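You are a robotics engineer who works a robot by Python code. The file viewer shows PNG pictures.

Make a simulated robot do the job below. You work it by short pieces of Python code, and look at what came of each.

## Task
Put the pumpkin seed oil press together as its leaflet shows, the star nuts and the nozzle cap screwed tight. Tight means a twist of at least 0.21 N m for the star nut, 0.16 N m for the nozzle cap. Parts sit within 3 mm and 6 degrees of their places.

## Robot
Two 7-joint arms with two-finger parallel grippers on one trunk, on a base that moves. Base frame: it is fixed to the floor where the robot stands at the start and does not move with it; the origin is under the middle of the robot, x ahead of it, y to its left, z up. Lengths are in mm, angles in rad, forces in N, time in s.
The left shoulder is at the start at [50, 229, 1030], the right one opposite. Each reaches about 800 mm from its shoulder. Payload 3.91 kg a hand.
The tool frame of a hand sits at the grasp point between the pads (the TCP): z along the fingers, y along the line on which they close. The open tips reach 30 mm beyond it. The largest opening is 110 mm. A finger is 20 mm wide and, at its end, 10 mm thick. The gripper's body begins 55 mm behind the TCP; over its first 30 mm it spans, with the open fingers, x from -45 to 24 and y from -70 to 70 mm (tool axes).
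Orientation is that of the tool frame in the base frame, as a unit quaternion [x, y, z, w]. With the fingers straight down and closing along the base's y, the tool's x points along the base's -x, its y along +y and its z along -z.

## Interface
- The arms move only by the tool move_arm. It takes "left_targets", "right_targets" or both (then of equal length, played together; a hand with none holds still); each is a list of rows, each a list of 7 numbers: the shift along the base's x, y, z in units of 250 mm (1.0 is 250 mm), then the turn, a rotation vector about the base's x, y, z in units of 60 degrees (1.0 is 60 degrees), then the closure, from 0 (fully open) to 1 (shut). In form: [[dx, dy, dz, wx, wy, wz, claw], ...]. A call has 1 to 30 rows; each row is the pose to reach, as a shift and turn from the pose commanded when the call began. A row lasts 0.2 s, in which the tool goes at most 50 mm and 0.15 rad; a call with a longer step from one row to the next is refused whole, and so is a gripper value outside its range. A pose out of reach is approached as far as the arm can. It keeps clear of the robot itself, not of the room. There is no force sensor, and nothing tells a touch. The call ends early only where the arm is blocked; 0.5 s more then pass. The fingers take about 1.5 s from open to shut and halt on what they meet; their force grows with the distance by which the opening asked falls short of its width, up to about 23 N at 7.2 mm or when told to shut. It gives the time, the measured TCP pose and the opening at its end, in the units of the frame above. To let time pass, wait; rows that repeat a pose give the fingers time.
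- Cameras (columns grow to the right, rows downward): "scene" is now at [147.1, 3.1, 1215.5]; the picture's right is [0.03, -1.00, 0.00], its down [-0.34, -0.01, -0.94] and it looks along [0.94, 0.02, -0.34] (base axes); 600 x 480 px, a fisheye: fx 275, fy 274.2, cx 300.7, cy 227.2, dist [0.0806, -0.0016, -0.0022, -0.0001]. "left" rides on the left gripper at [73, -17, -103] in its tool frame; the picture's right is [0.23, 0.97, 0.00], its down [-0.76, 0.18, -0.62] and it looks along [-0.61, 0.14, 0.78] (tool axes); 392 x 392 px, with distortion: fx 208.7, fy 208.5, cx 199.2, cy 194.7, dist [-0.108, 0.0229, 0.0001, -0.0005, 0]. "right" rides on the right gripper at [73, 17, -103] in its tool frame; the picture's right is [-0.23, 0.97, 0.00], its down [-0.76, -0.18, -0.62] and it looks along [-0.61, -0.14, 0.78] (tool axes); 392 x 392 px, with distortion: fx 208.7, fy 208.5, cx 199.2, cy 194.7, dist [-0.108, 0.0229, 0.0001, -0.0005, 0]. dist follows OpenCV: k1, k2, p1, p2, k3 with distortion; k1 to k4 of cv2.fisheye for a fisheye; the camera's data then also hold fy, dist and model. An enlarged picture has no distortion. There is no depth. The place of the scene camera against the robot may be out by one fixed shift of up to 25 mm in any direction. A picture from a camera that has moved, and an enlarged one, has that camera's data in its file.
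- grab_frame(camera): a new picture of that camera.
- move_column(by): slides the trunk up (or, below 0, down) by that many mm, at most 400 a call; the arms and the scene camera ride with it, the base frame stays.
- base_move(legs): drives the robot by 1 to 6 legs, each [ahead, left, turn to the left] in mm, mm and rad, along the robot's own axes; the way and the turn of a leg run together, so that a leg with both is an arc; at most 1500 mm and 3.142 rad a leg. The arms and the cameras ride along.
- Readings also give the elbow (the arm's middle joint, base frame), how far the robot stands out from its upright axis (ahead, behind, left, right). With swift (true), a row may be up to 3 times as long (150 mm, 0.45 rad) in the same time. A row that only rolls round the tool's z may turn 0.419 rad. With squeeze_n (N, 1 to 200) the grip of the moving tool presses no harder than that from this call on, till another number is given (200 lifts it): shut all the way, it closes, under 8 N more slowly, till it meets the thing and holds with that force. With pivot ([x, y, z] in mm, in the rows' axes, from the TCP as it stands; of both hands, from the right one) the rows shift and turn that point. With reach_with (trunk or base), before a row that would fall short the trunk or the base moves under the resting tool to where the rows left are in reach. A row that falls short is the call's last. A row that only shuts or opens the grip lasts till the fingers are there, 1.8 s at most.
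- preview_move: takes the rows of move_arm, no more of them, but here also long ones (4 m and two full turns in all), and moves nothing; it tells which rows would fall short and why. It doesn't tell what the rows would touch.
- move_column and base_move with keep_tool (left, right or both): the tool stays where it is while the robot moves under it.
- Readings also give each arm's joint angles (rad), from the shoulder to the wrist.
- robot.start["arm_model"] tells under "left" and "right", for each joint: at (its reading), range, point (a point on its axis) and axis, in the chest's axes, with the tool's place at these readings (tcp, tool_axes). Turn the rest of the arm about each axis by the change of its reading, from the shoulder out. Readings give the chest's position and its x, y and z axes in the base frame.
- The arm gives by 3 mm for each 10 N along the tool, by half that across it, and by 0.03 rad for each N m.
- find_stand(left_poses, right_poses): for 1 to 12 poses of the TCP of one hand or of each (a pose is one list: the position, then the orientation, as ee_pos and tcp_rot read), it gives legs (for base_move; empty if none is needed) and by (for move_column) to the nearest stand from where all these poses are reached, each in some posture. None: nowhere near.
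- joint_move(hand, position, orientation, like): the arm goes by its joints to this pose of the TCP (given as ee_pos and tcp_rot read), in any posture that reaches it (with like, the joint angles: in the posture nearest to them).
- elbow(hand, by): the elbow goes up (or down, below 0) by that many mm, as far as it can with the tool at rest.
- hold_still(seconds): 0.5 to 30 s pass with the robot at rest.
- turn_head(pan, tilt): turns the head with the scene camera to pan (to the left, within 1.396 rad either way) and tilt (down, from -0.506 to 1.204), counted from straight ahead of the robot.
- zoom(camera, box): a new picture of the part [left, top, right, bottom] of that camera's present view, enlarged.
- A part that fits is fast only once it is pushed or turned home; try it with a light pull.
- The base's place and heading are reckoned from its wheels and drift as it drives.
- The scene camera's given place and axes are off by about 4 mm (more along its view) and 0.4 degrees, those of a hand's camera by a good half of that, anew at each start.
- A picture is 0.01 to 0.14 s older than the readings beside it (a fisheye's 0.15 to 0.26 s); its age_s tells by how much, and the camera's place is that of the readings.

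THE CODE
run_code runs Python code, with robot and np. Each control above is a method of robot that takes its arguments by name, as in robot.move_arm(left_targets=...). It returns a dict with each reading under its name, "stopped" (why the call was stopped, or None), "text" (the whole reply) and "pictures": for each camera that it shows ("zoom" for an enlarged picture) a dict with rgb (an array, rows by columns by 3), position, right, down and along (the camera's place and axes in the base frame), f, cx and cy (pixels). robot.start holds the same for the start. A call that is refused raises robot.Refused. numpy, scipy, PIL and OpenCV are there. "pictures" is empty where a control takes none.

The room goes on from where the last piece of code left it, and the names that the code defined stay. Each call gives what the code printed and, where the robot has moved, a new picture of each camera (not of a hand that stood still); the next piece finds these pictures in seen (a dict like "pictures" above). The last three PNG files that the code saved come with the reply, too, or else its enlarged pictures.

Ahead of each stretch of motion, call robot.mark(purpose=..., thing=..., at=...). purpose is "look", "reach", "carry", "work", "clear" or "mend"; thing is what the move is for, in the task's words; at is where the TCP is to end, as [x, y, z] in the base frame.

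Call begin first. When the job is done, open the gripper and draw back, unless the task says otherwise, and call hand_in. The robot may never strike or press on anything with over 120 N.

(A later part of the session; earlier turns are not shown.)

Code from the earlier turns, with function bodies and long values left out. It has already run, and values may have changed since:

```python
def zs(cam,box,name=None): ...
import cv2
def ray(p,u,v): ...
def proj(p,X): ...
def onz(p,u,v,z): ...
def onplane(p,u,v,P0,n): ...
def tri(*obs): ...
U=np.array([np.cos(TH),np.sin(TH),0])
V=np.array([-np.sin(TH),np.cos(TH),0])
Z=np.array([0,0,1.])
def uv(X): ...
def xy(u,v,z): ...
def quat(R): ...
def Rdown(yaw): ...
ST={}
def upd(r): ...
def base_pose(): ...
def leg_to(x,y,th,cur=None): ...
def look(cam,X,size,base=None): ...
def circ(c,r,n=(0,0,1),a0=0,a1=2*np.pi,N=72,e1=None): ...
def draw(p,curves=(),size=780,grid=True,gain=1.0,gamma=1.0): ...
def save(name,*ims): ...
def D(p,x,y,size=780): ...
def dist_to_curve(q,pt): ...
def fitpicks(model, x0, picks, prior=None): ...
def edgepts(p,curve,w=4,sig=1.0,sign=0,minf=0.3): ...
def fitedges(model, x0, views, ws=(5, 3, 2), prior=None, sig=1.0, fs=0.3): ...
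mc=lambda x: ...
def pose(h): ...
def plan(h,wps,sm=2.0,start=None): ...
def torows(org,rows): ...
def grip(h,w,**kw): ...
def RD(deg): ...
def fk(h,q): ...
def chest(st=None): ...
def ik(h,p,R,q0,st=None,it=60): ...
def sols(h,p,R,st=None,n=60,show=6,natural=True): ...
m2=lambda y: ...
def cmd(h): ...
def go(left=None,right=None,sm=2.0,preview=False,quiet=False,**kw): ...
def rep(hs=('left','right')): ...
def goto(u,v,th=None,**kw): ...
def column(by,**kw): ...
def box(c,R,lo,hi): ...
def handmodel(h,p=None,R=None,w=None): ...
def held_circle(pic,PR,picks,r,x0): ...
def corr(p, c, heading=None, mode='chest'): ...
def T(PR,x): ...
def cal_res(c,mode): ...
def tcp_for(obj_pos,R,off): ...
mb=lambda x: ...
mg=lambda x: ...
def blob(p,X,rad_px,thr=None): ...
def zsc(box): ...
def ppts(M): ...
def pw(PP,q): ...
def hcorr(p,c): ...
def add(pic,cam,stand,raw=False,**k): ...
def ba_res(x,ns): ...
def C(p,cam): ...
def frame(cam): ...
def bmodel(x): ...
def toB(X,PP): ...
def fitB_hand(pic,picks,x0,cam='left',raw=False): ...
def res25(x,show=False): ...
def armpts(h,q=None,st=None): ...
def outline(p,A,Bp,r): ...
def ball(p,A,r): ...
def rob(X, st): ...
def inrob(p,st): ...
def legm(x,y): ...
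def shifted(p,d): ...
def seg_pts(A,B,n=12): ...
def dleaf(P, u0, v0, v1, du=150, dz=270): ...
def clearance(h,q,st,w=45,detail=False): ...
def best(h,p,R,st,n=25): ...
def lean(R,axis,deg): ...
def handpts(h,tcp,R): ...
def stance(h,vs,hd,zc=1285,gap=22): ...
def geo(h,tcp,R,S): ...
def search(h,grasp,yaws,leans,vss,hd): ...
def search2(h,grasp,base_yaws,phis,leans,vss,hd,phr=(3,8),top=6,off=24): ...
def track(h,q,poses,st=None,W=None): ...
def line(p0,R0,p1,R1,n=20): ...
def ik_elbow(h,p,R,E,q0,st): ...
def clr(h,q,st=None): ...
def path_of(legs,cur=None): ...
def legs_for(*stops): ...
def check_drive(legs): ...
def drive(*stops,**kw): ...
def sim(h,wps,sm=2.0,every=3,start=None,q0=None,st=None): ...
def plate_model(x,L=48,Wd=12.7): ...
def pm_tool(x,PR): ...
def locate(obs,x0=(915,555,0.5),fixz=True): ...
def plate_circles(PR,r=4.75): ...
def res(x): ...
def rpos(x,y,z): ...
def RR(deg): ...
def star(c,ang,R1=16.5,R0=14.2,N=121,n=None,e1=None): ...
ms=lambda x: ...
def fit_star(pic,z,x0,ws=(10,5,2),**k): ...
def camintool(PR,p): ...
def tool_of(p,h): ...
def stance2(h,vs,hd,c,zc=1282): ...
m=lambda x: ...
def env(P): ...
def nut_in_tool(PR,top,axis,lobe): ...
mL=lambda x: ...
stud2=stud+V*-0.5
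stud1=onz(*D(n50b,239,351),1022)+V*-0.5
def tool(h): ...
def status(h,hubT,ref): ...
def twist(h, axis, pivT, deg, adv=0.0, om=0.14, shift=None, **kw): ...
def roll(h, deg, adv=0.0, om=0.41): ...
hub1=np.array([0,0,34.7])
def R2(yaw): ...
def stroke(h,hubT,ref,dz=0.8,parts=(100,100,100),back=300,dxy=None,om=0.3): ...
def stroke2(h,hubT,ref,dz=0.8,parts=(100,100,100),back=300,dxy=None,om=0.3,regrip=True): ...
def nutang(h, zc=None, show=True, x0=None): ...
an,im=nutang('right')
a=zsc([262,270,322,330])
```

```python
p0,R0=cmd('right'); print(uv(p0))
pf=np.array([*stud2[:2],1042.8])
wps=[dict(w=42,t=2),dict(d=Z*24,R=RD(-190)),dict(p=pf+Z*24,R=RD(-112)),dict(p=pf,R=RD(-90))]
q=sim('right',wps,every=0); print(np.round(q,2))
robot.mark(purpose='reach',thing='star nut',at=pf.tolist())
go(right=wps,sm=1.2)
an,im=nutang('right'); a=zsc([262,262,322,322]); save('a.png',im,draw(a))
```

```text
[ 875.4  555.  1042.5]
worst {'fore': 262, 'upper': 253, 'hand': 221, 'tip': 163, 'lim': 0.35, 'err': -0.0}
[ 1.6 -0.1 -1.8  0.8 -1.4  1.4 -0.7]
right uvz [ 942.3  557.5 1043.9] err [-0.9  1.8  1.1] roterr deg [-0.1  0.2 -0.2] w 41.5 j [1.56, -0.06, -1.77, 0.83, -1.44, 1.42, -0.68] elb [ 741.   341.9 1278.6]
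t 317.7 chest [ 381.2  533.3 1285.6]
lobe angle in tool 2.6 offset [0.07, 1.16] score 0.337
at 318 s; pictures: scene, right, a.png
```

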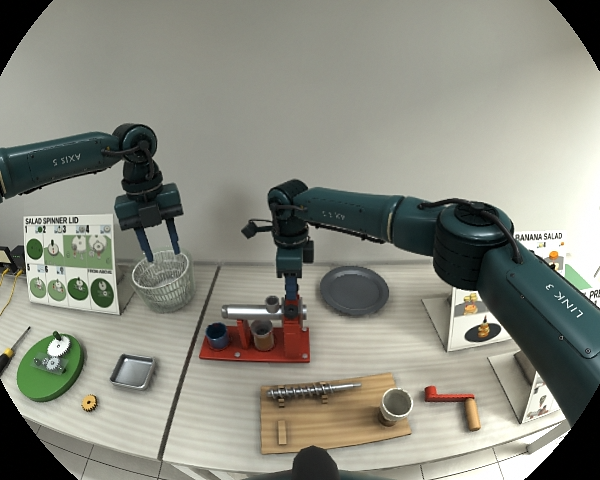

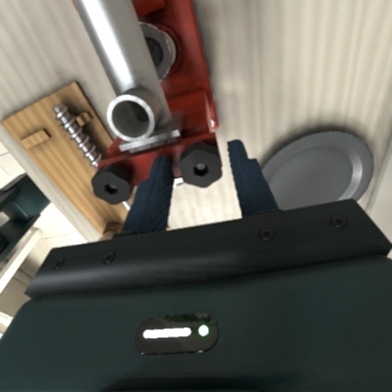

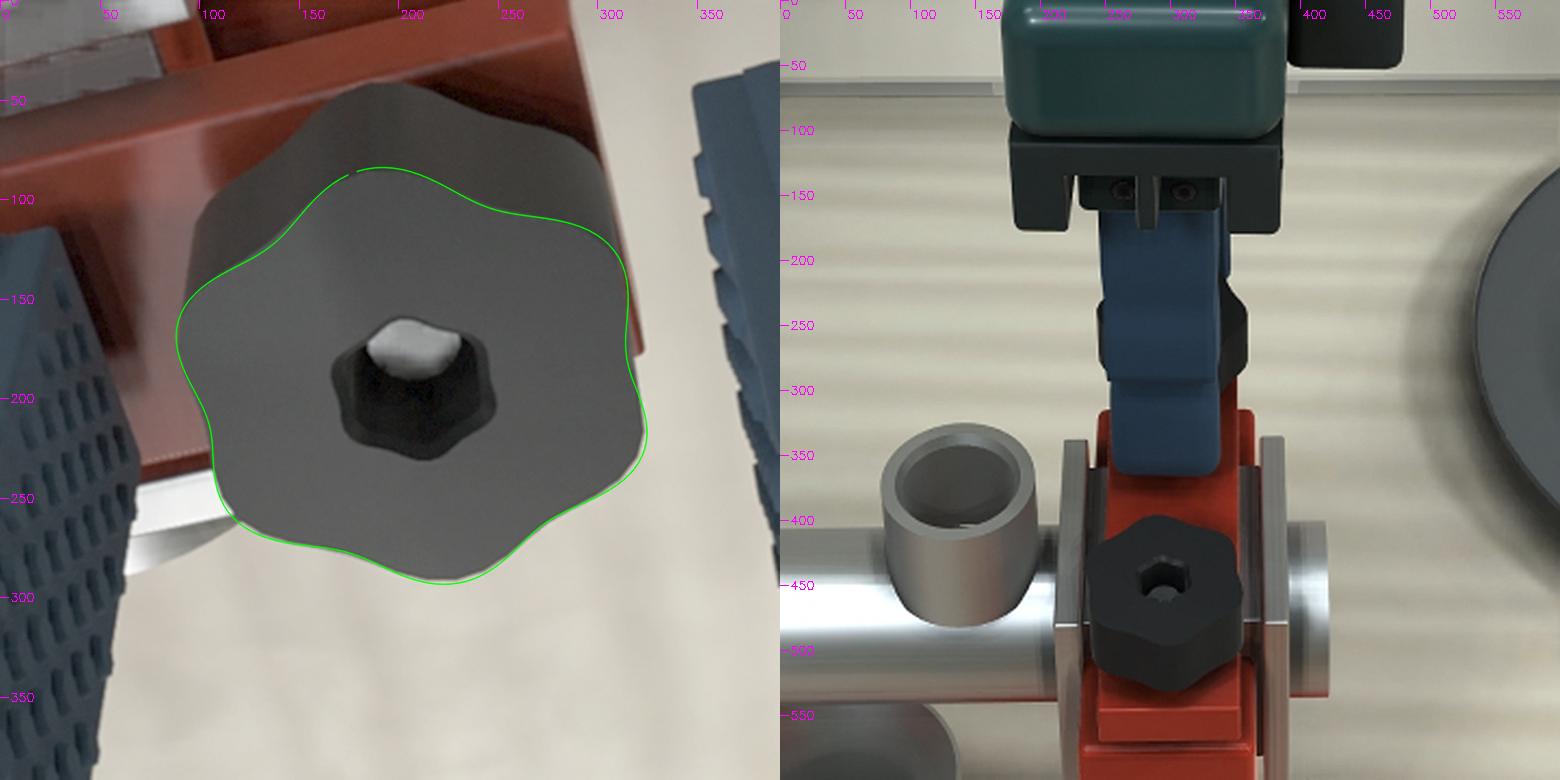

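```python
robot.mark(purpose='work',thing='star nut',at=pf.tolist())
go(right=[dict(d=0.6*U-1.2*V-0.6*Z,w=33,t=1)],sm=0.3,quiet=True)
grip('right',0); status('right',hub1,stud2)
ims=[]; prev=0; tot=0
for d in(30,30,30,25,25,25):
    roll('right',d,om=0.18); tot+=d; status('right',hub1,stud2)
    an,im=nutang('right'); ims.append(im)
    if an>4 or an<-25: print('slipped at',tot); break
save('a.png',*ims[-2:])
```

```text
right width 28.0
hub-ref [ -1.    0.3 -13.8] lag [-1.4  1.7  0.7] roterr [-0.25, 0.35, -0.18] w 28.0 j7 -0.689
hub-ref [  0.   -1.2 -14.4] lag [-0.5  0.   0.1] roterr [-0.08, 0.18, 0.11] w 27.9 j7 -0.168
lobe angle in tool 2.8 offset [0.63, -0.12] score 0.287
hub-ref [ -0.9  -0.6 -14.7] lag [-1.3  0.6 -0.2] roterr [0.01, 0.31, 0.17] w 27.9 j7 0.356
lobe angle in tool 2.7 offset [0.52, -0.08] score 0.323
hub-ref [ -1.1   1.4 -15.7] lag [-1.6  2.5 -1.2] roterr [0.21, 0.18, 0.23] w 27.8 j7 0.881
lobe angle in tool 1.5 offset [0.45, 0.23] score 0.28
hub-ref [ -1.6   1.2 -14.5] lag [-2.   2.3 -0. ] roterr [0.22, 0.32, 0.12] w 27.8 j7 1.309
lobe angle in tool 1.9 offset [0.47, -0.06] score 0.277
hub-ref [  1.    0.3 -13.5] lag [0.4 1.4 1. ] roterr [0.22, -0.08, 0.1] w 27.5 j7 1.749
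lobe angle in tool -14.3 offset [-1.3, 0.01] score 0.271
hub-ref [  0.7  -0.6 -12.7] lag [-0.   0.4  1.8] roterr [0.44, -0.14, 0.61] w 27.5 j7 2.176
lobe angle in tool -15.4 offset [-1.42, -0.07] score 0.308
at 324 s; pictures: scene, right, a.png
```

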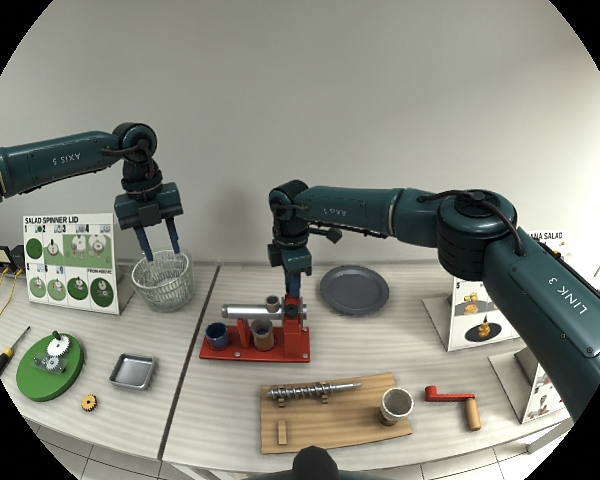

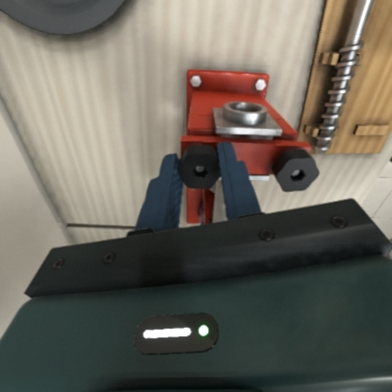

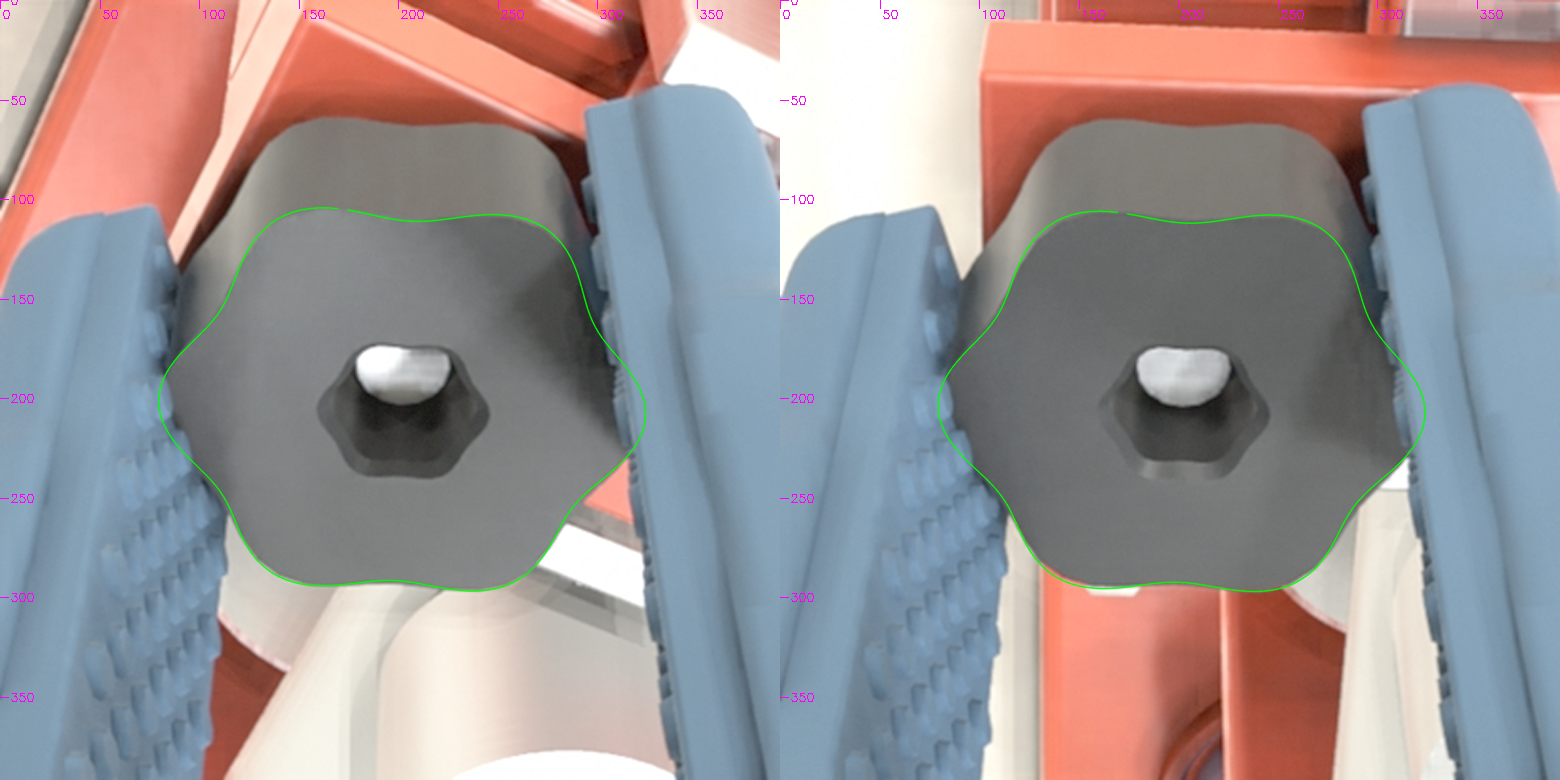

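```python
ims=[]
for d in(20,20):
    roll('right',d,om=0.18); tot+=d; status('right',hub1,stud2)
    an,im=nutang('right'); ims.append(im)
    if an>4 or an<-25: print('slipped at',tot); break
save('a.png',*ims[-2:])
```

```text
hub-ref [ -0.4  -0.5 -14.1] lag [-1.2  0.6  0.4] roterr [0.2, -0.18, 0.26] w 27.4 j7 2.529
lobe angle in tool -15.4 offset [-1.52, 0.0] score 0.287
hub-ref [ -0.2  -1.  -14.2] lag [-0.9  0.3  0.3] roterr [-0.07, -0.22, 0.39] w 27.9 j7 2.875
lobe angle in tool -21.6 offset [-1.71, 0.11] score 0.265
at 326 s; pictures: scene, right, a.png
```

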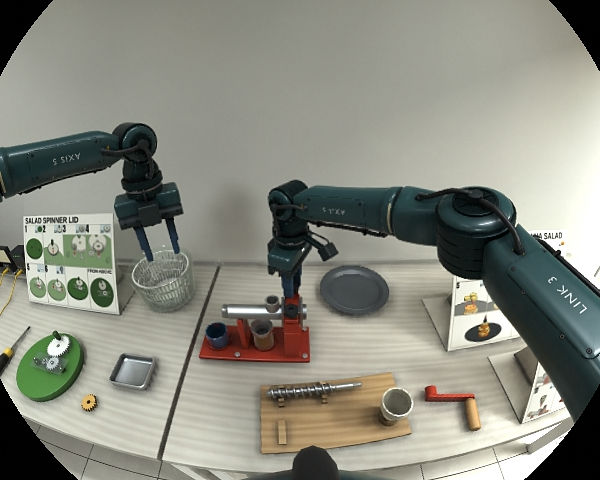

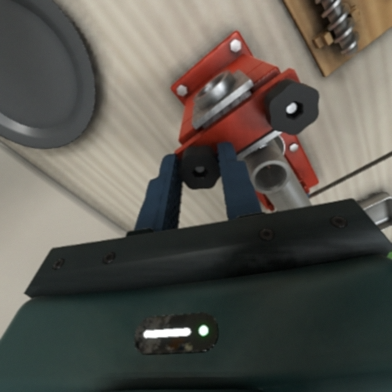

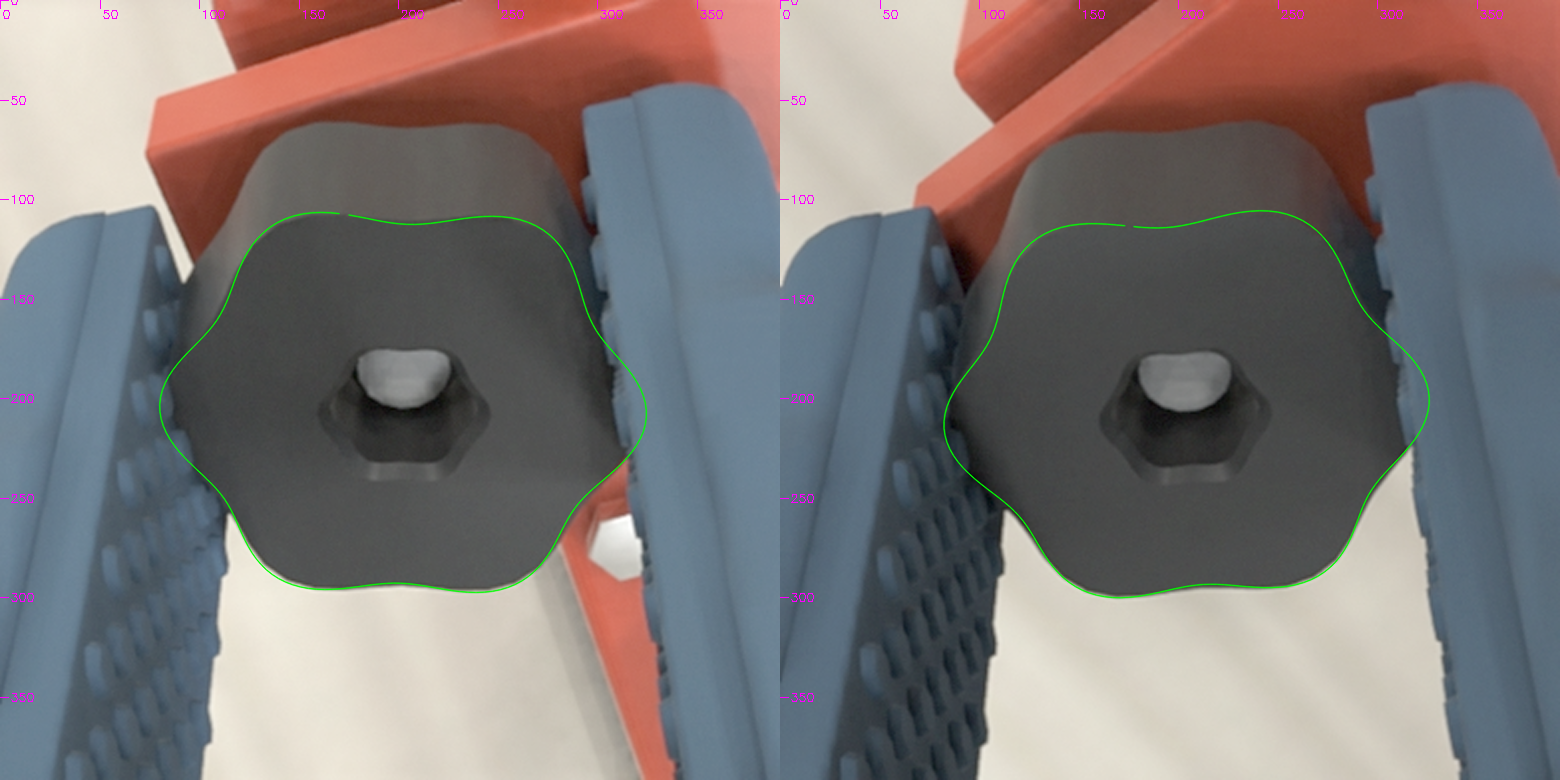

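```python
print('before',ST['right_width'])
r=grip('right',0,squeeze_n=200); print(r['text'][:1500])
status('right',hub1,stud2); an,im=nutang('right'); save('a.png',im)
```

```text
before 27.9
right width 27.9
time_s: 326.3
left_ee_pos: [822.1, 882.0, 1169.5]
left_tcp_rot: [0.953, 0.304, -0.001, -0.002]
left_width: 42.0
left_joint angles: [2.047, 0.754, -2.059, 1.48, -1.215, 1.466, 1.147]
left_elbow: [556.8, 1017.3, 1386.7]
right_ee_pos: [887.0, 641.1, 1042.8]
right_tcp_rot: [-0.578, 0.816, -0.001, 0.001]
right_width: 27.9
right_joint angles: [1.628, -0.072, -1.929, 0.848, -1.285, 1.34, 2.875]
right_elbow: [704.9, 410.3, 1297.0]
right joints allow a turn about the tool's z of: [0.175, -5.76]
trunk travel left (down, up): [-505.0, -2.0]
robot x, y, heading: [329.0, 567.6, 0.093]
stands out: [622.0, 295.0, 501.0, 295.0]
chest position: [330.4, 564.8, 1284.0]
chest axes: [[0.9958, 0.0917, 0.0], [-0.0917, 0.9958, 0.0], [0.0, 0.0, 1.0]]
head pan, tilt: [0.0, 0.55]
hub-ref [ -0.1  -1.  -14.3] lag [-0.9  0.2  0.2] roterr [-0.08, -0.22, 0.37] w 27.9 j7 2.875
lobe angle in tool -21.9 offset [-1.71, 0.04] score 0.263
at 326 s; pictures: scene, a.png
```

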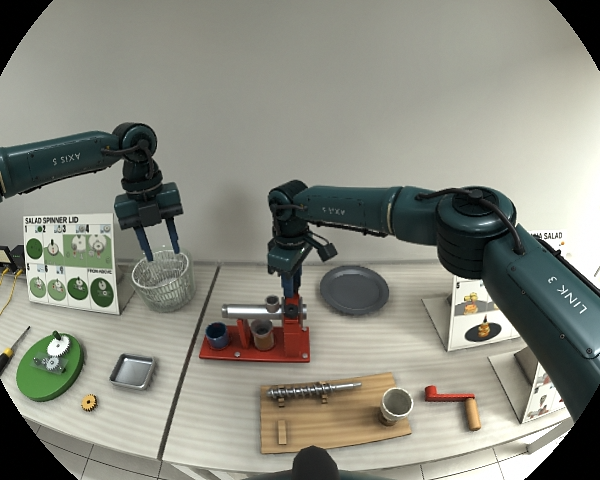

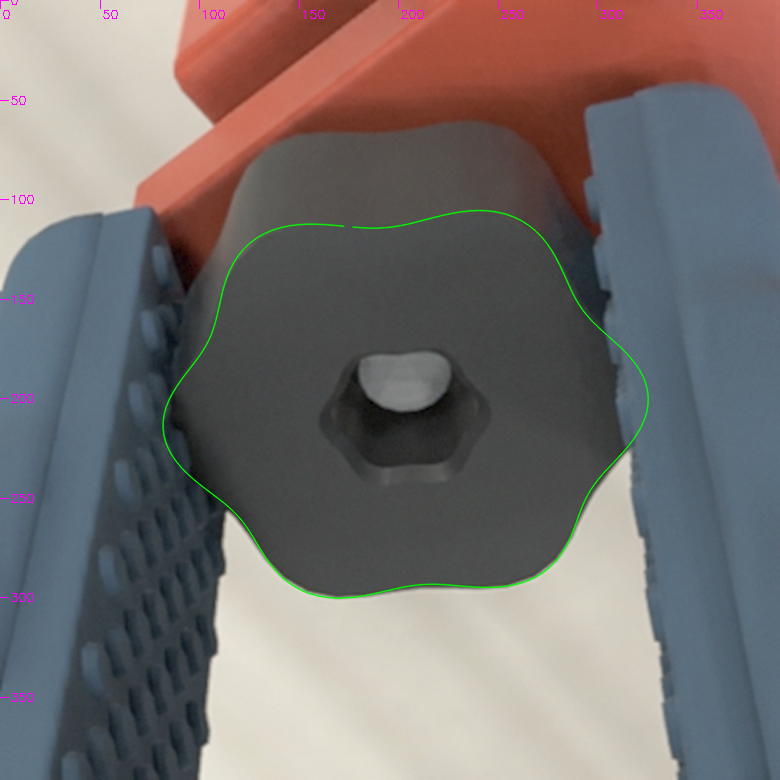

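```python
go(right=[dict(w=38,t=2)],sm=0.5,quiet=True)
roll('right',-84); grip('right',0); status('right',hub1,stud2)
an0,im0=nutang('right')
roll('right',30,om=0.12); status('right',hub1,stud2); an1,im1=nutang('right')
roll('right',25,om=0.12); status('right',hub1,stud2); an2,im2=nutang('right')
save('a.png',im1,im2)
```

```text
right width 27.8
hub-ref [ -0.   -1.  -14.2] lag [-0.6  0.2  0.3] roterr [0.02, 0.07, -0.06] w 27.8 j7 1.419
lobe angle in tool 1.5 offset [-0.59, 0.03] score 0.279
hub-ref [  0.6   0.5 -13.4] lag [-0.2  1.7  1.1] roterr [0.02, -0.3, 0.27] w 27.8 j7 1.941
lobe angle in tool -26.8 offset [-1.54, 0.03] score 0.272
hub-ref [  0.4   0.  -14.1] lag [-0.3  1.1  0.4] roterr [0.23, -0.17, 0.52] w 27.8 j7 2.368
lobe angle in tool 8.1 offset [-0.66, 0.18] score 0.317
at 332 s; pictures: scene, right, a.png
```

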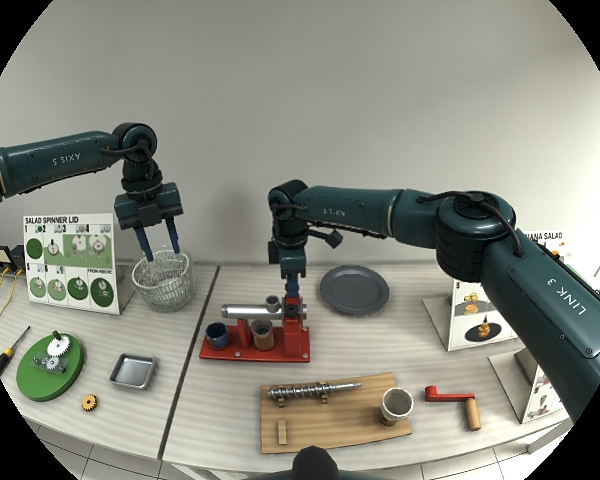

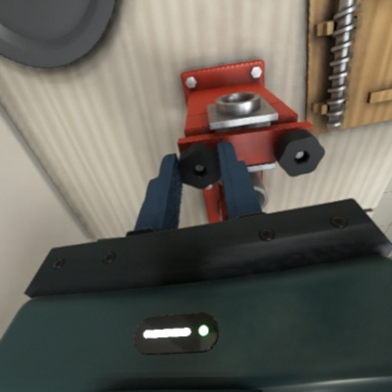

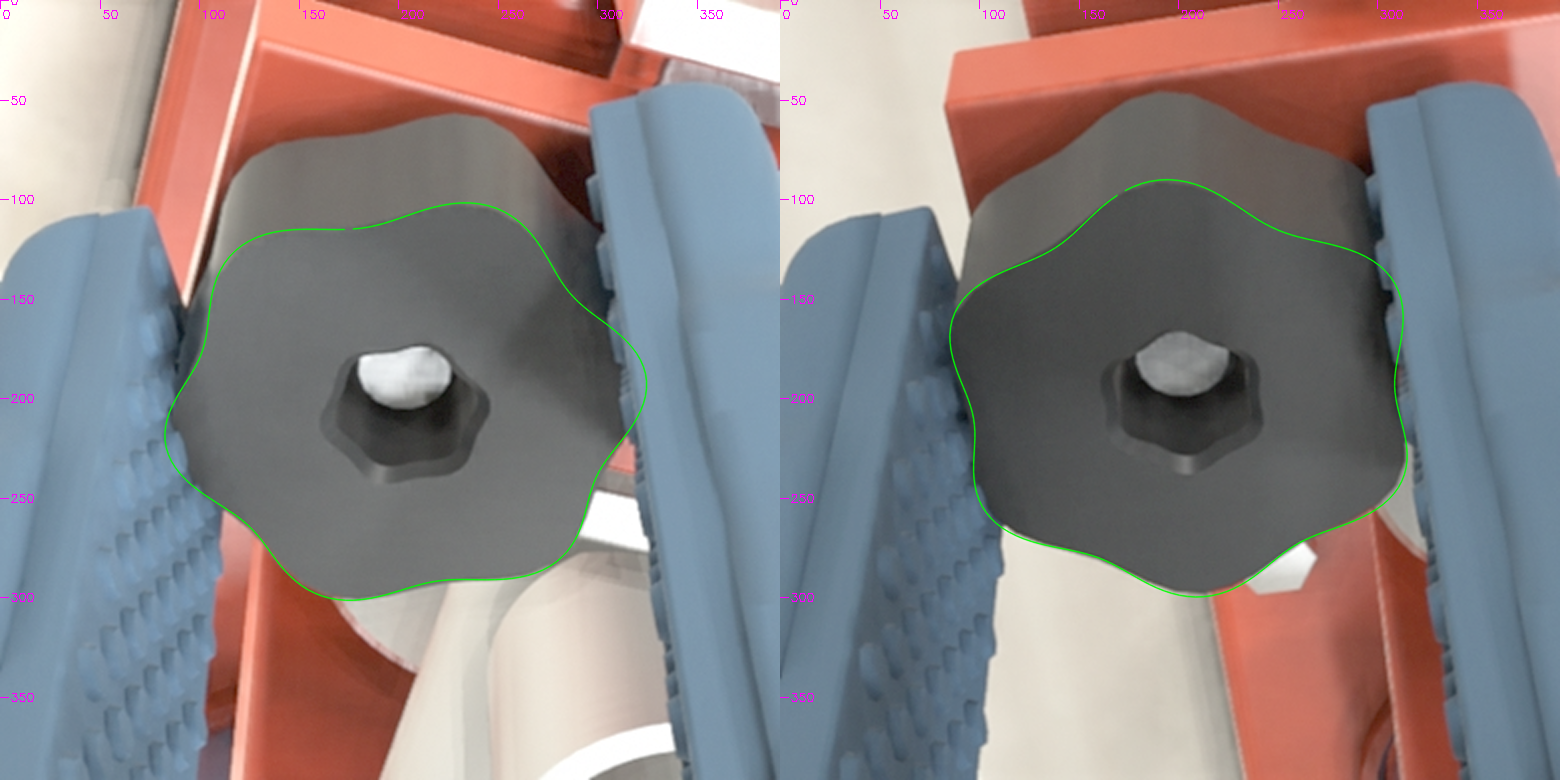

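```python
pn=np.array([*stud1[:2],1042.3])
robot.mark(purpose='reach',thing='star nut',at=pn.tolist())
go(right=[dict(w=40,t=2),dict(d=Z*24,R=RD(-245)),dict(p=pn+Z*24,R=RD(-188)),dict(p=pn,R=RD(-169),w=38)],sm=1.2)
an0,im0=nutang('right')
PRr=tool('right'); print(uv(PRr[0]))
save('a.png',im0)
```

```text
right uvz [ 875.1  557.5 1042.4] err [-0.3  2.5  0.1] roterr deg [ 0.2  0.1 -0.2] w 37.9 j [1.64, 0.09, -1.84, 1.28, -1.42, 1.34, 0.97] elb [ 741.8  295.4 1298.4]
t 335.6 chest [ 380.   532.2 1283.4]
lobe angle in tool 2.9 offset [0.87, -0.23] score 0.328
[ 875.6  555.5 1043.6]
at 336 s; pictures: scene, right, a.png
```

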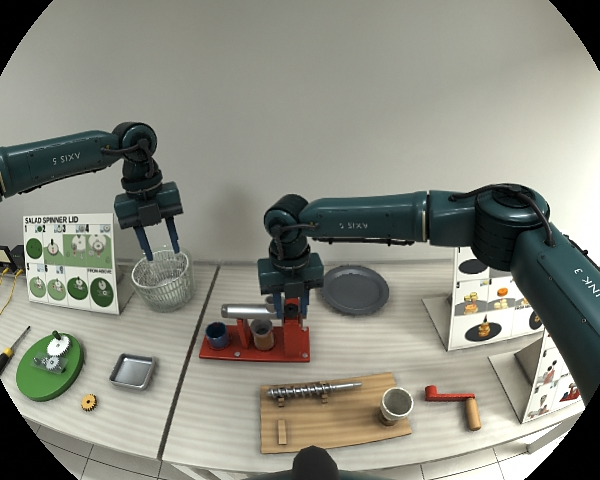

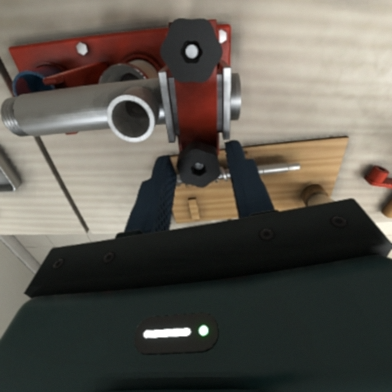

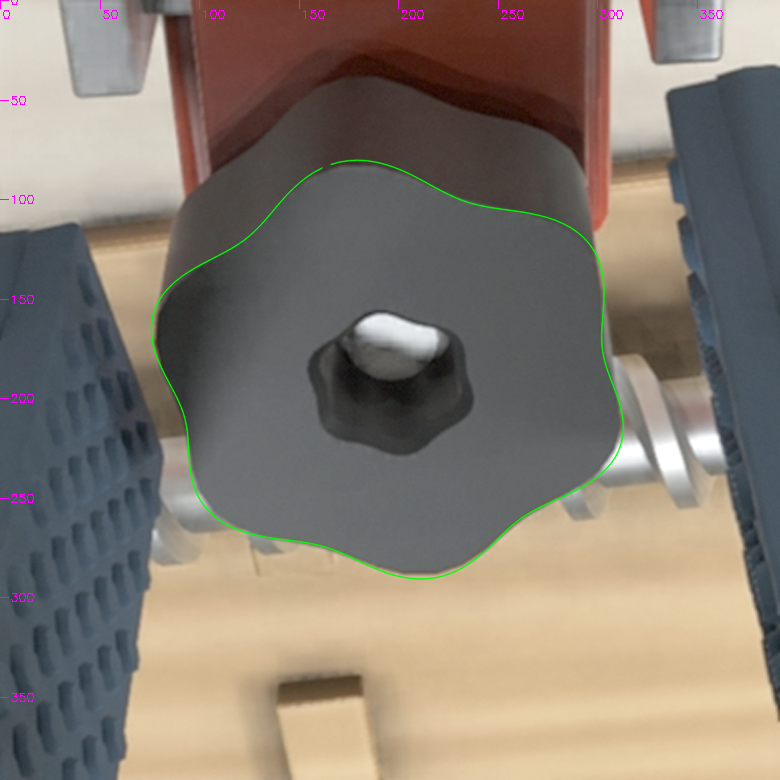

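```python
robot.mark(purpose='work',thing='star nut',at=pn.tolist())
grip('right',0); status('right',hub1,stud1)
roll('right',25,om=0.12); status('right',hub1,stud1); an1,im1=nutang('right')
roll('right',25,om=0.12); status('right',hub1,stud1); an2,im2=nutang('right')
save('a.png',im1,im2)
```

```text
right width 27.8
hub-ref [  0.    1.  -13.2] lag [0.1 0.9 1.2] roterr [0.2, 0.15, -0.06] w 27.8 j7 0.974
hub-ref [ -1.1   0.8 -14.1] lag [-1.1  0.7  0.3] roterr [0.27, 0.08, 0.29] w 27.7 j7 1.407
lobe angle in tool -21.3 offset [1.68, 0.17] score 0.279
hub-ref [ -0.3   1.9 -14.4] lag [-0.3  1.7 -0. ] roterr [0.4, -0.09, 0.65] w 27.8 j7 1.834
lobe angle in tool 12.9 offset [0.16, 0.14] score 0.314
at 339 s; pictures: scene, right, a.png
```

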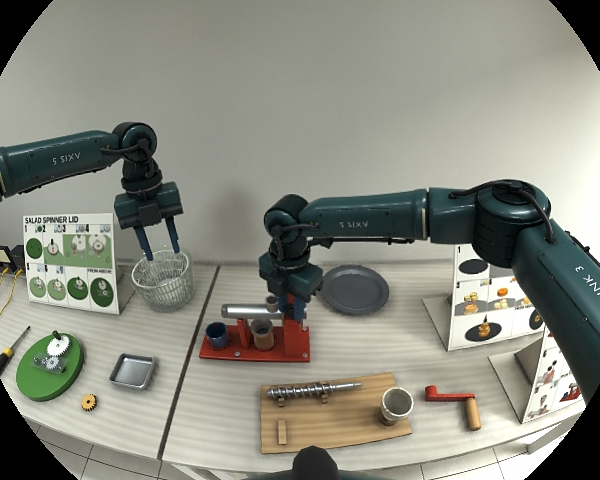

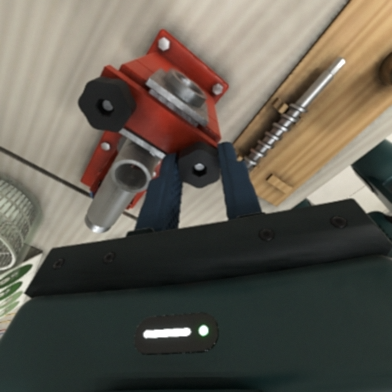

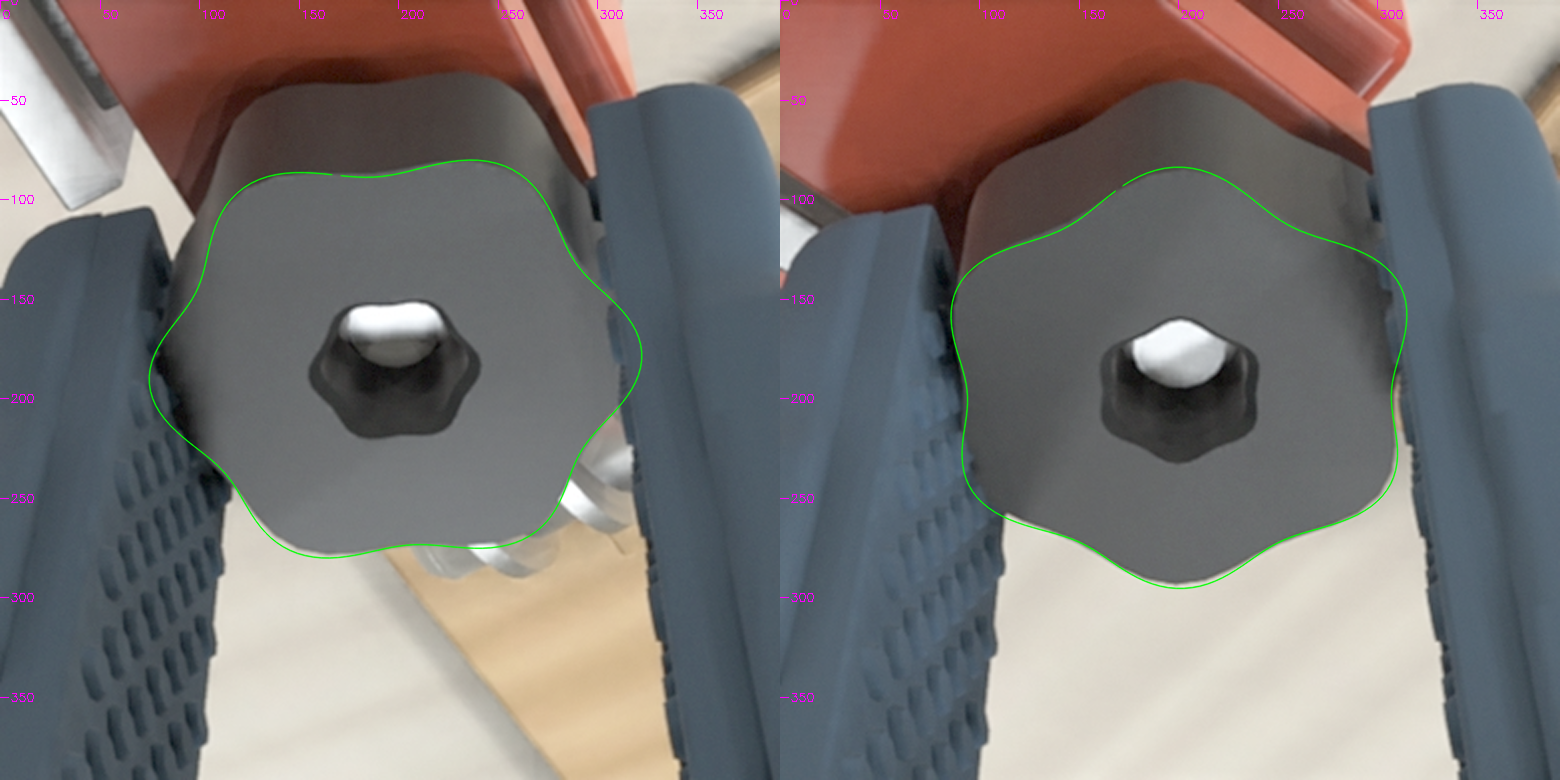

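```python
pr=rpos(400,-240,1230); plf=rpos(400,240,1230)
print(uv(pr),uv(plf))
robot.mark(purpose='clear',thing='star nut',at=pr.tolist())
wr=[dict(w=45,t=2),dict(d=Z*70,R=RD(-200)),dict(p=pr,R=RD(-90),w=60)]
wl=[dict(t=3),dict(p=plf,R=RD(90),w=60)]
sim('right',wr,every=0); sim('left',wl,every=0)
go(right=wr,left=wl)
a=zsc([190,270,330,410]); b=zsc([90,215,250,375]); 
save('a.png',draw(a),draw(b))
PICBOWL=b; PICPRESS=a
```

```text
[ 780.3  294.6 1230. ] [ 780.3  774.6 1230. ]
worst {'fore': 230, 'upper': 220, 'hand': 246, 'tip': 162, 'lim': 0.23, 'err': -0.0}
worst {'fore': 305, 'upper': 461, 'hand': 251, 'tip': 290, 'lim': 0.34, 'err': -0.0}
left uvz [ 780.2  775.6 1229.8] err [-0.1  1.  -0.2] roterr deg [-0.1 -0.2 -0.1] w 59.2 j [2.14, 0.99, -1.82, 1.96, -1.2, 1.67, -0.62] elb [ 591.7 1008.7 1381.5]
right uvz [ 778.8  294.8 1231.1] err [-1.4  0.3  1.1] roterr deg [-0.  -0.2 -0.4] w 59.2 j [1.92, 0.98, -1.54, 1.96, -1.27, 1.78, -0.55] elb [ 608.5   55.5 1350.9]
t 343.2 chest [ 380.7  531.4 1285.1]
at 343 s; pictures: scene, right, left, a.png
```

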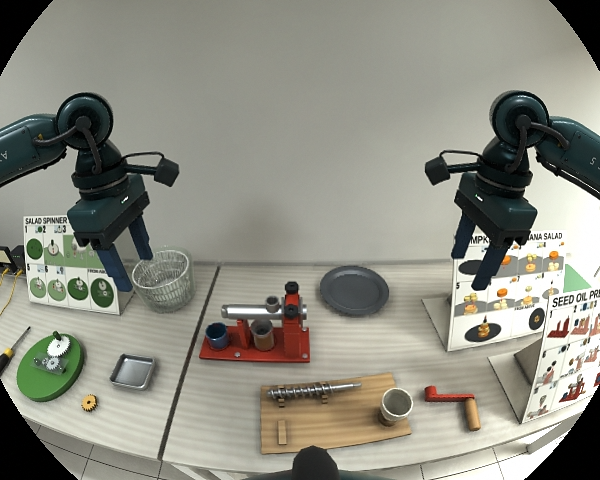

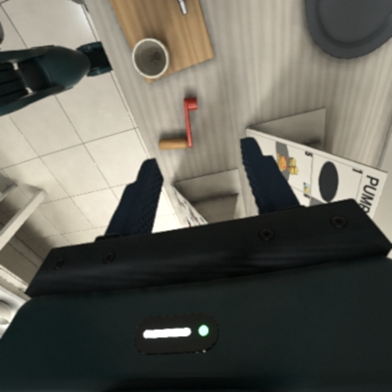

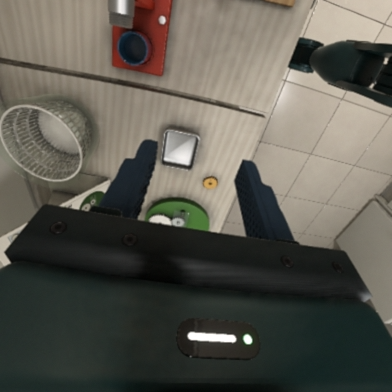

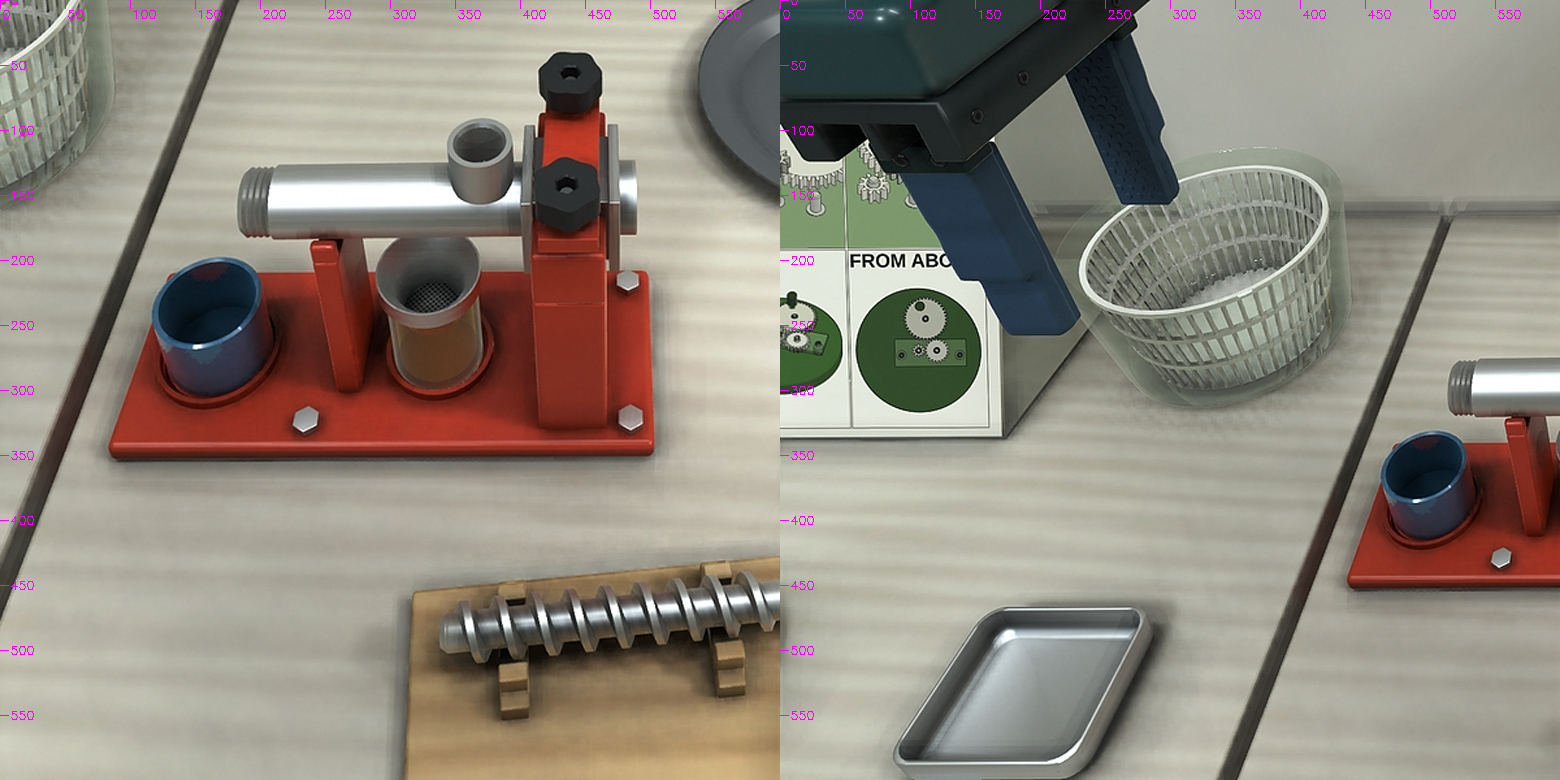

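```python
bc=C(PICBOWL,'scene'); lp=seen['left']
X=tri(D(bc,425,241),(lp,42,142)); print('basket rim centre',X if not isinstance(X,np.ndarray) else uv(X))
print('leaflet corner',uv(onz(bc,*D(bc,222,437)[1:],850)),'strut back',uv(onz(bc,*D(bc,310,335)[1:],850)),'bowl front',uv(onz(bc,*D(bc,440,405)[1:],850)))
print('tin',uv(onz(bc,*D(bc,240,690)[1:],860)))
Xc=X if isinstance(X,np.ndarray) else X[0]
cur=[circ(Xc,80),circ(Xc,92),circ(np.r_[Xc[:2],850],72)]
save('a.png',draw(bc,cur),draw(lp,cur))
```

```text
basket rim centre (array([ 983.4, 1042.2,  947.5]), [8.0, 8.0])
leaflet corner [ 968.6 1081.3  850. ] strut back [1068.4 1075.   850. ] bowl front [999.  935.1 850. ]
tin [790.5 948.7 860. ]
at 343 s; pictures: a.png
```

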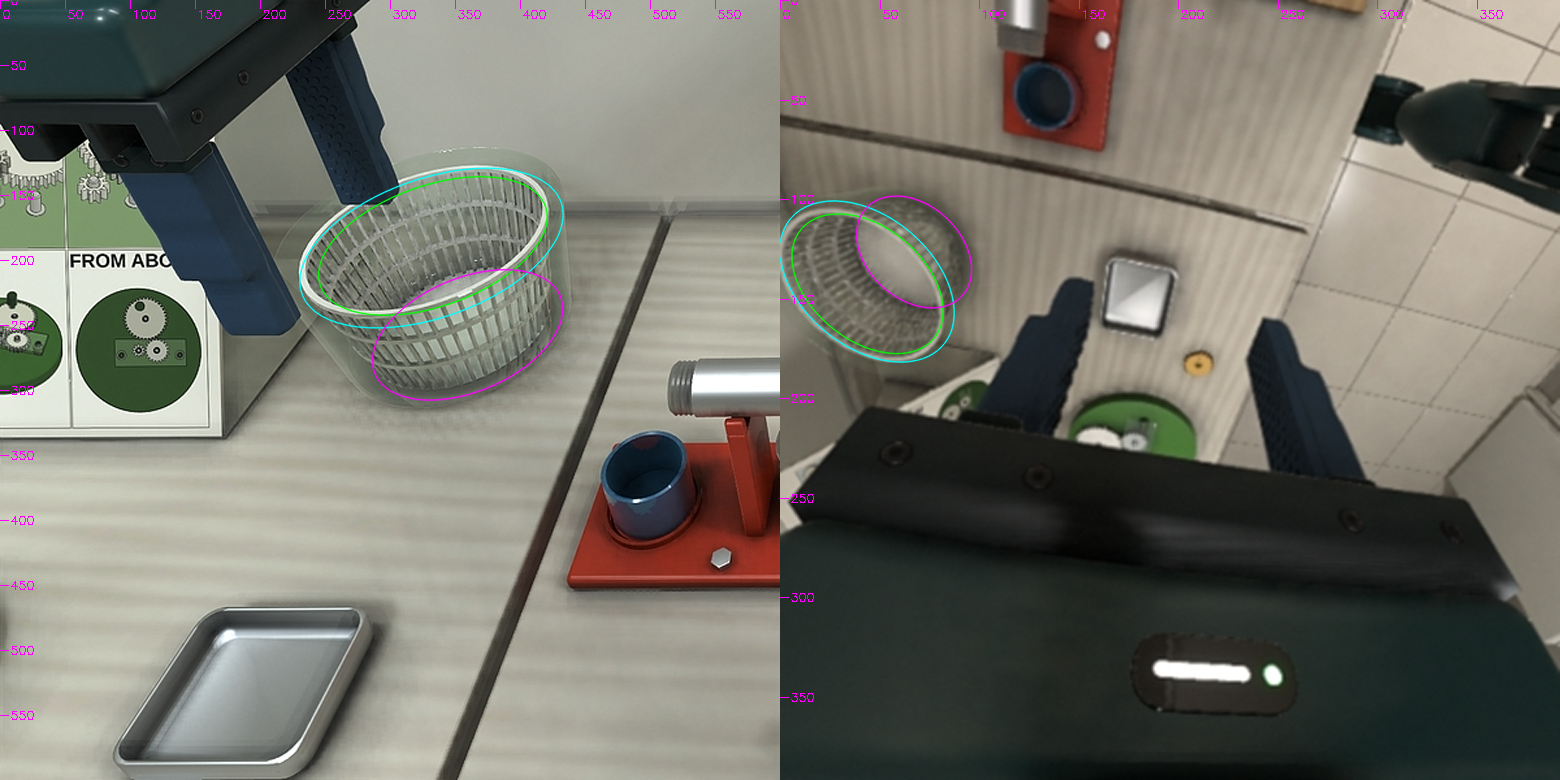

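```python
BOWL=(1076,946,100,955)
robot.mark(purpose='look',thing='nozzle cap',at=pose('right')[0].tolist())
r=upd(robot.turn_head(pan=-1.25,tilt=0.6))
p=frame('scene')
path=np.array([xy(u,v,0) for u,v in[(380,534),(250,-650),(480,-1050),(880,-1000)]])
def dens(P,n=20): return np.vstack([np.linspace(a,b,n) for a,b in zip(P[:-1],P[1:])])
save('a.png',draw(C(p,'scene'),[dens(path)[8:],circ(xy(880,-905,0),300),circ(xy(480,-1050,0),300)],size=1200,gamma=0.8))
```

```text
at 345 s; pictures: scene, a.png
```

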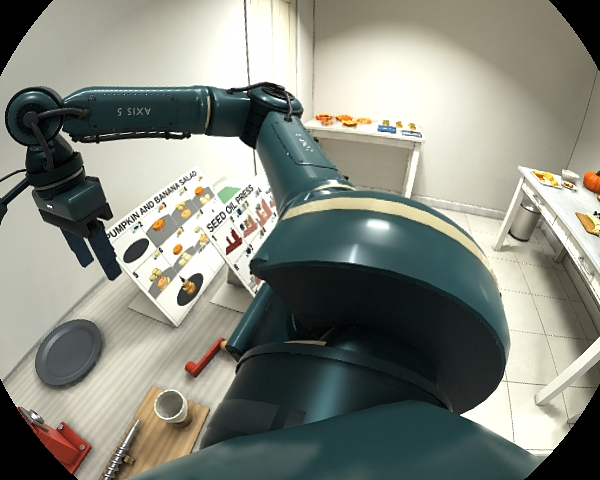

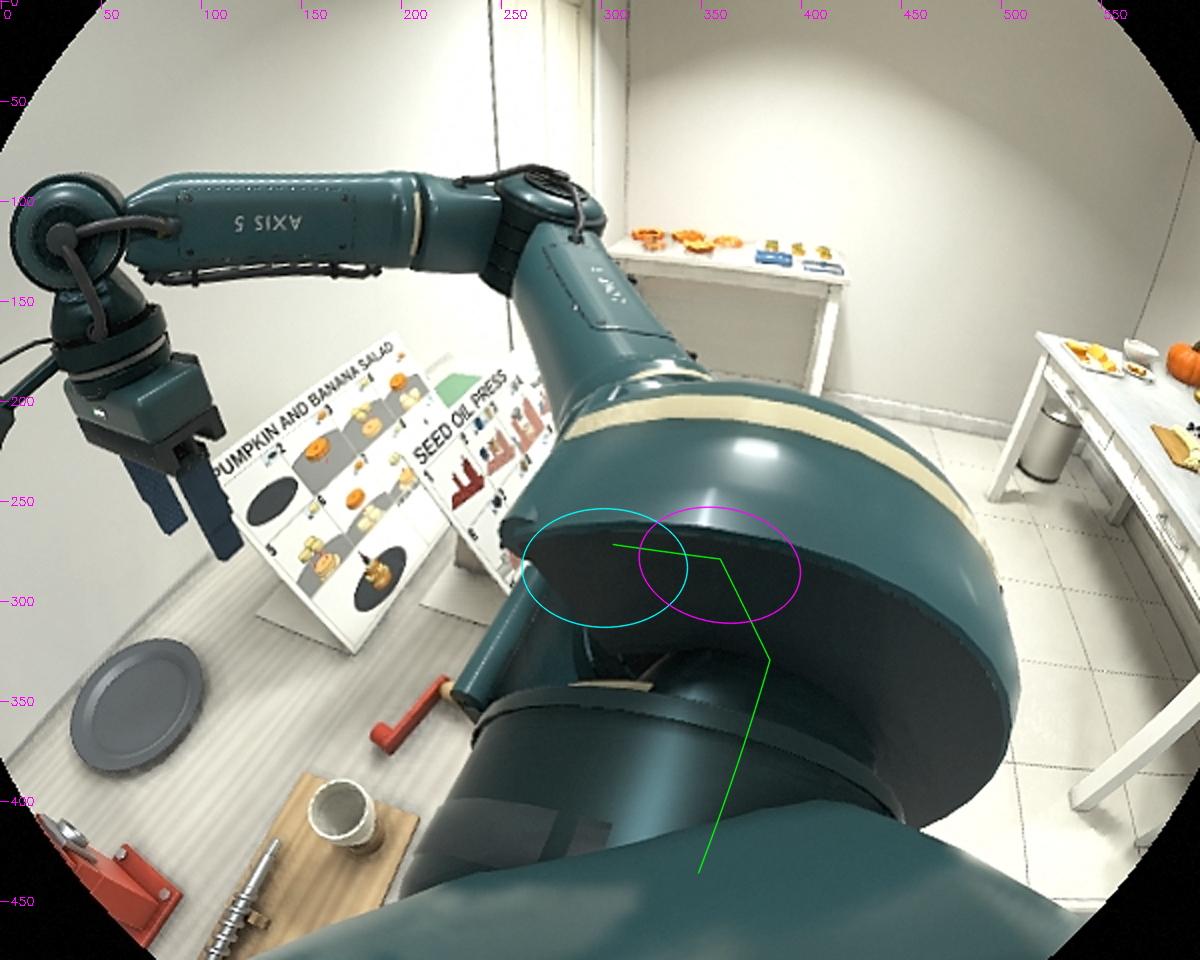

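```python
def ispic(x): return isinstance(x,dict) and 'rgb' in x and 'position' in x
L=[]
for k,x in list(globals().items()):
    if ispic(x): L.append((k,x))
    elif isinstance(x,(dict,list)) and len(x)<40 and k not in('seen',):
        for kk,y in (x.items() if isinstance(x,dict) else enumerate(x)):
            if ispic(y): L.append((f'{k}[{kk!r}]',y))
tgt=xy(600,-1000,0)
for k,x in L:
    d=tgt-x['position']; c=d@np.array(x['along'])/np.linalg.norm(d)
    if c>0.3:
        q=proj(x,tgt); H,W=x['rgb'].shape[:2]
        if 0<q[0]<W and 0<q[1]<H: print(k,uv(x['position']),x['rgb'].shape,np.round(q),round(x['f']))
s0=robot.start['pictures']['scene']
save('a.png',draw(s0,[dens(path)[15:],circ(xy(880,-905,0),300)],size=1000,gamma=0.8))
```

```text
c [ 522.5  532.7 1447.8] (480, 600, 3) [580. 445.] 275
S0['scene'] [ 146.8  -10.6 1215.5] (480, 600, 3) [506. 434.] 275
S0['right'] [ 300.5 -278.8 1218.7] (392, 392, 3) [105. 138.] 209
zr [ 300.5 -278.8 1218.7] (392, 392, 3) [  7. 102.] 259
s [ 146.8  -10.6 1215.5] (480, 600, 3) [506. 434.] 275
S2['scene'] [ 457.7 -573.1 1380.7] (480, 600, 3) [389. 368.] 275
S2['right'] [ 666.6 -824.7 1449.3] (392, 392, 3) [167.  34.] 209
S2['left'] [ 672.7 -494.1 1407.6] (392, 392, 3) [109.   0.] 209
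R4 [ 793.4 -553.9 1079.6] (392, 392, 3) [182. 142.] 209
c4 [ 793.4 -553.9 1079.6] (392, 392, 3) [125. 274.] 1003
R5 [ 799.2 -548.2 1021.2] (392, 392, 3) [188. 143.] 209
c5 [ 799.2 -548.2 1021.2] (392, 392, 3) [166. 136.] 555
f5 [ 799.2 -548.2 1021.2] (392, 392, 3) [159. 150.] 319
p [ 445.5  427.9 1441.3] (480, 600, 3) [342. 281.] 275
R6 [ 797.2 -548.6 1042.5] (392, 392, 3) [182. 144.] 209
c6 [ 797.2 -548.6 1042.5] (392, 392, 3) [164. 127.] 775
S7['scene'] [ 457.7 -573.  1406.6] (480, 600, 3) [387. 369.] 275
S7['right'] [ 756.5 -667.6 1303.2] (392, 392, 3) [186. 107.] 209
cupH [ 756.5 -667.6 1303.2] (392, 392, 3) [152.   3.] 704
S8['right'] [ 772.6  663.4 1303.1] (392, 392, 3) [176. 243.] 209
R9 [ 930.7  814.1 1054.8] (392, 392, 3) [209. 275.] 209
R11 [ 753.2  609.  1612.3] (392, 392, 3) [219. 217.] 209
R12 [ 952.5  353.  1063.6] (392, 392, 3) [195. 247.] 209
R13 [ 933.   698.2 1061.9] (392, 392, 3) [206. 269.] 209
S15['right'] [ 930.9  694.7 1034.8] (392, 392, 3) [206. 271.] 209
lf [ 529.9  528.4 1440.9] (600, 600, 3) [508. 393.] 272
lfc [ 515.3  533.9 1438.4] (600, 600, 3) [510. 393.] 272
views[0] [ 364.8 -179.3 1612.3] (392, 392, 3) [280. 122.] 209
views[1] [ 401.9 -135.  1303.1] (392, 392, 3) [262. 164.] 209
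views[4] [ 407.2 -130.  1303.2] (392, 392, 3) [262. 165.] 209
a_ [ 666.6 -824.7 1449.3] (392, 392, 3) [167.  34.] 209
b_ [ 756.5 -667.6 1303.2] (392, 392, 3) [186. 107.] 209
l_ [ 672.7 -494.1 1407.6] (392, 392, 3) [109.   0.] 209
R44 [1144.3 -191.5 1047.2] (392, 392, 3) [192. 257.] 209
r48 [ 815.9  364.6 1339. ] (392, 392, 3) [210. 222.] 209
L50 [ 927.1  632.8 1190.6] (392, 392, 3) [123. 242.] 209
at 345 s; pictures: a.png
```

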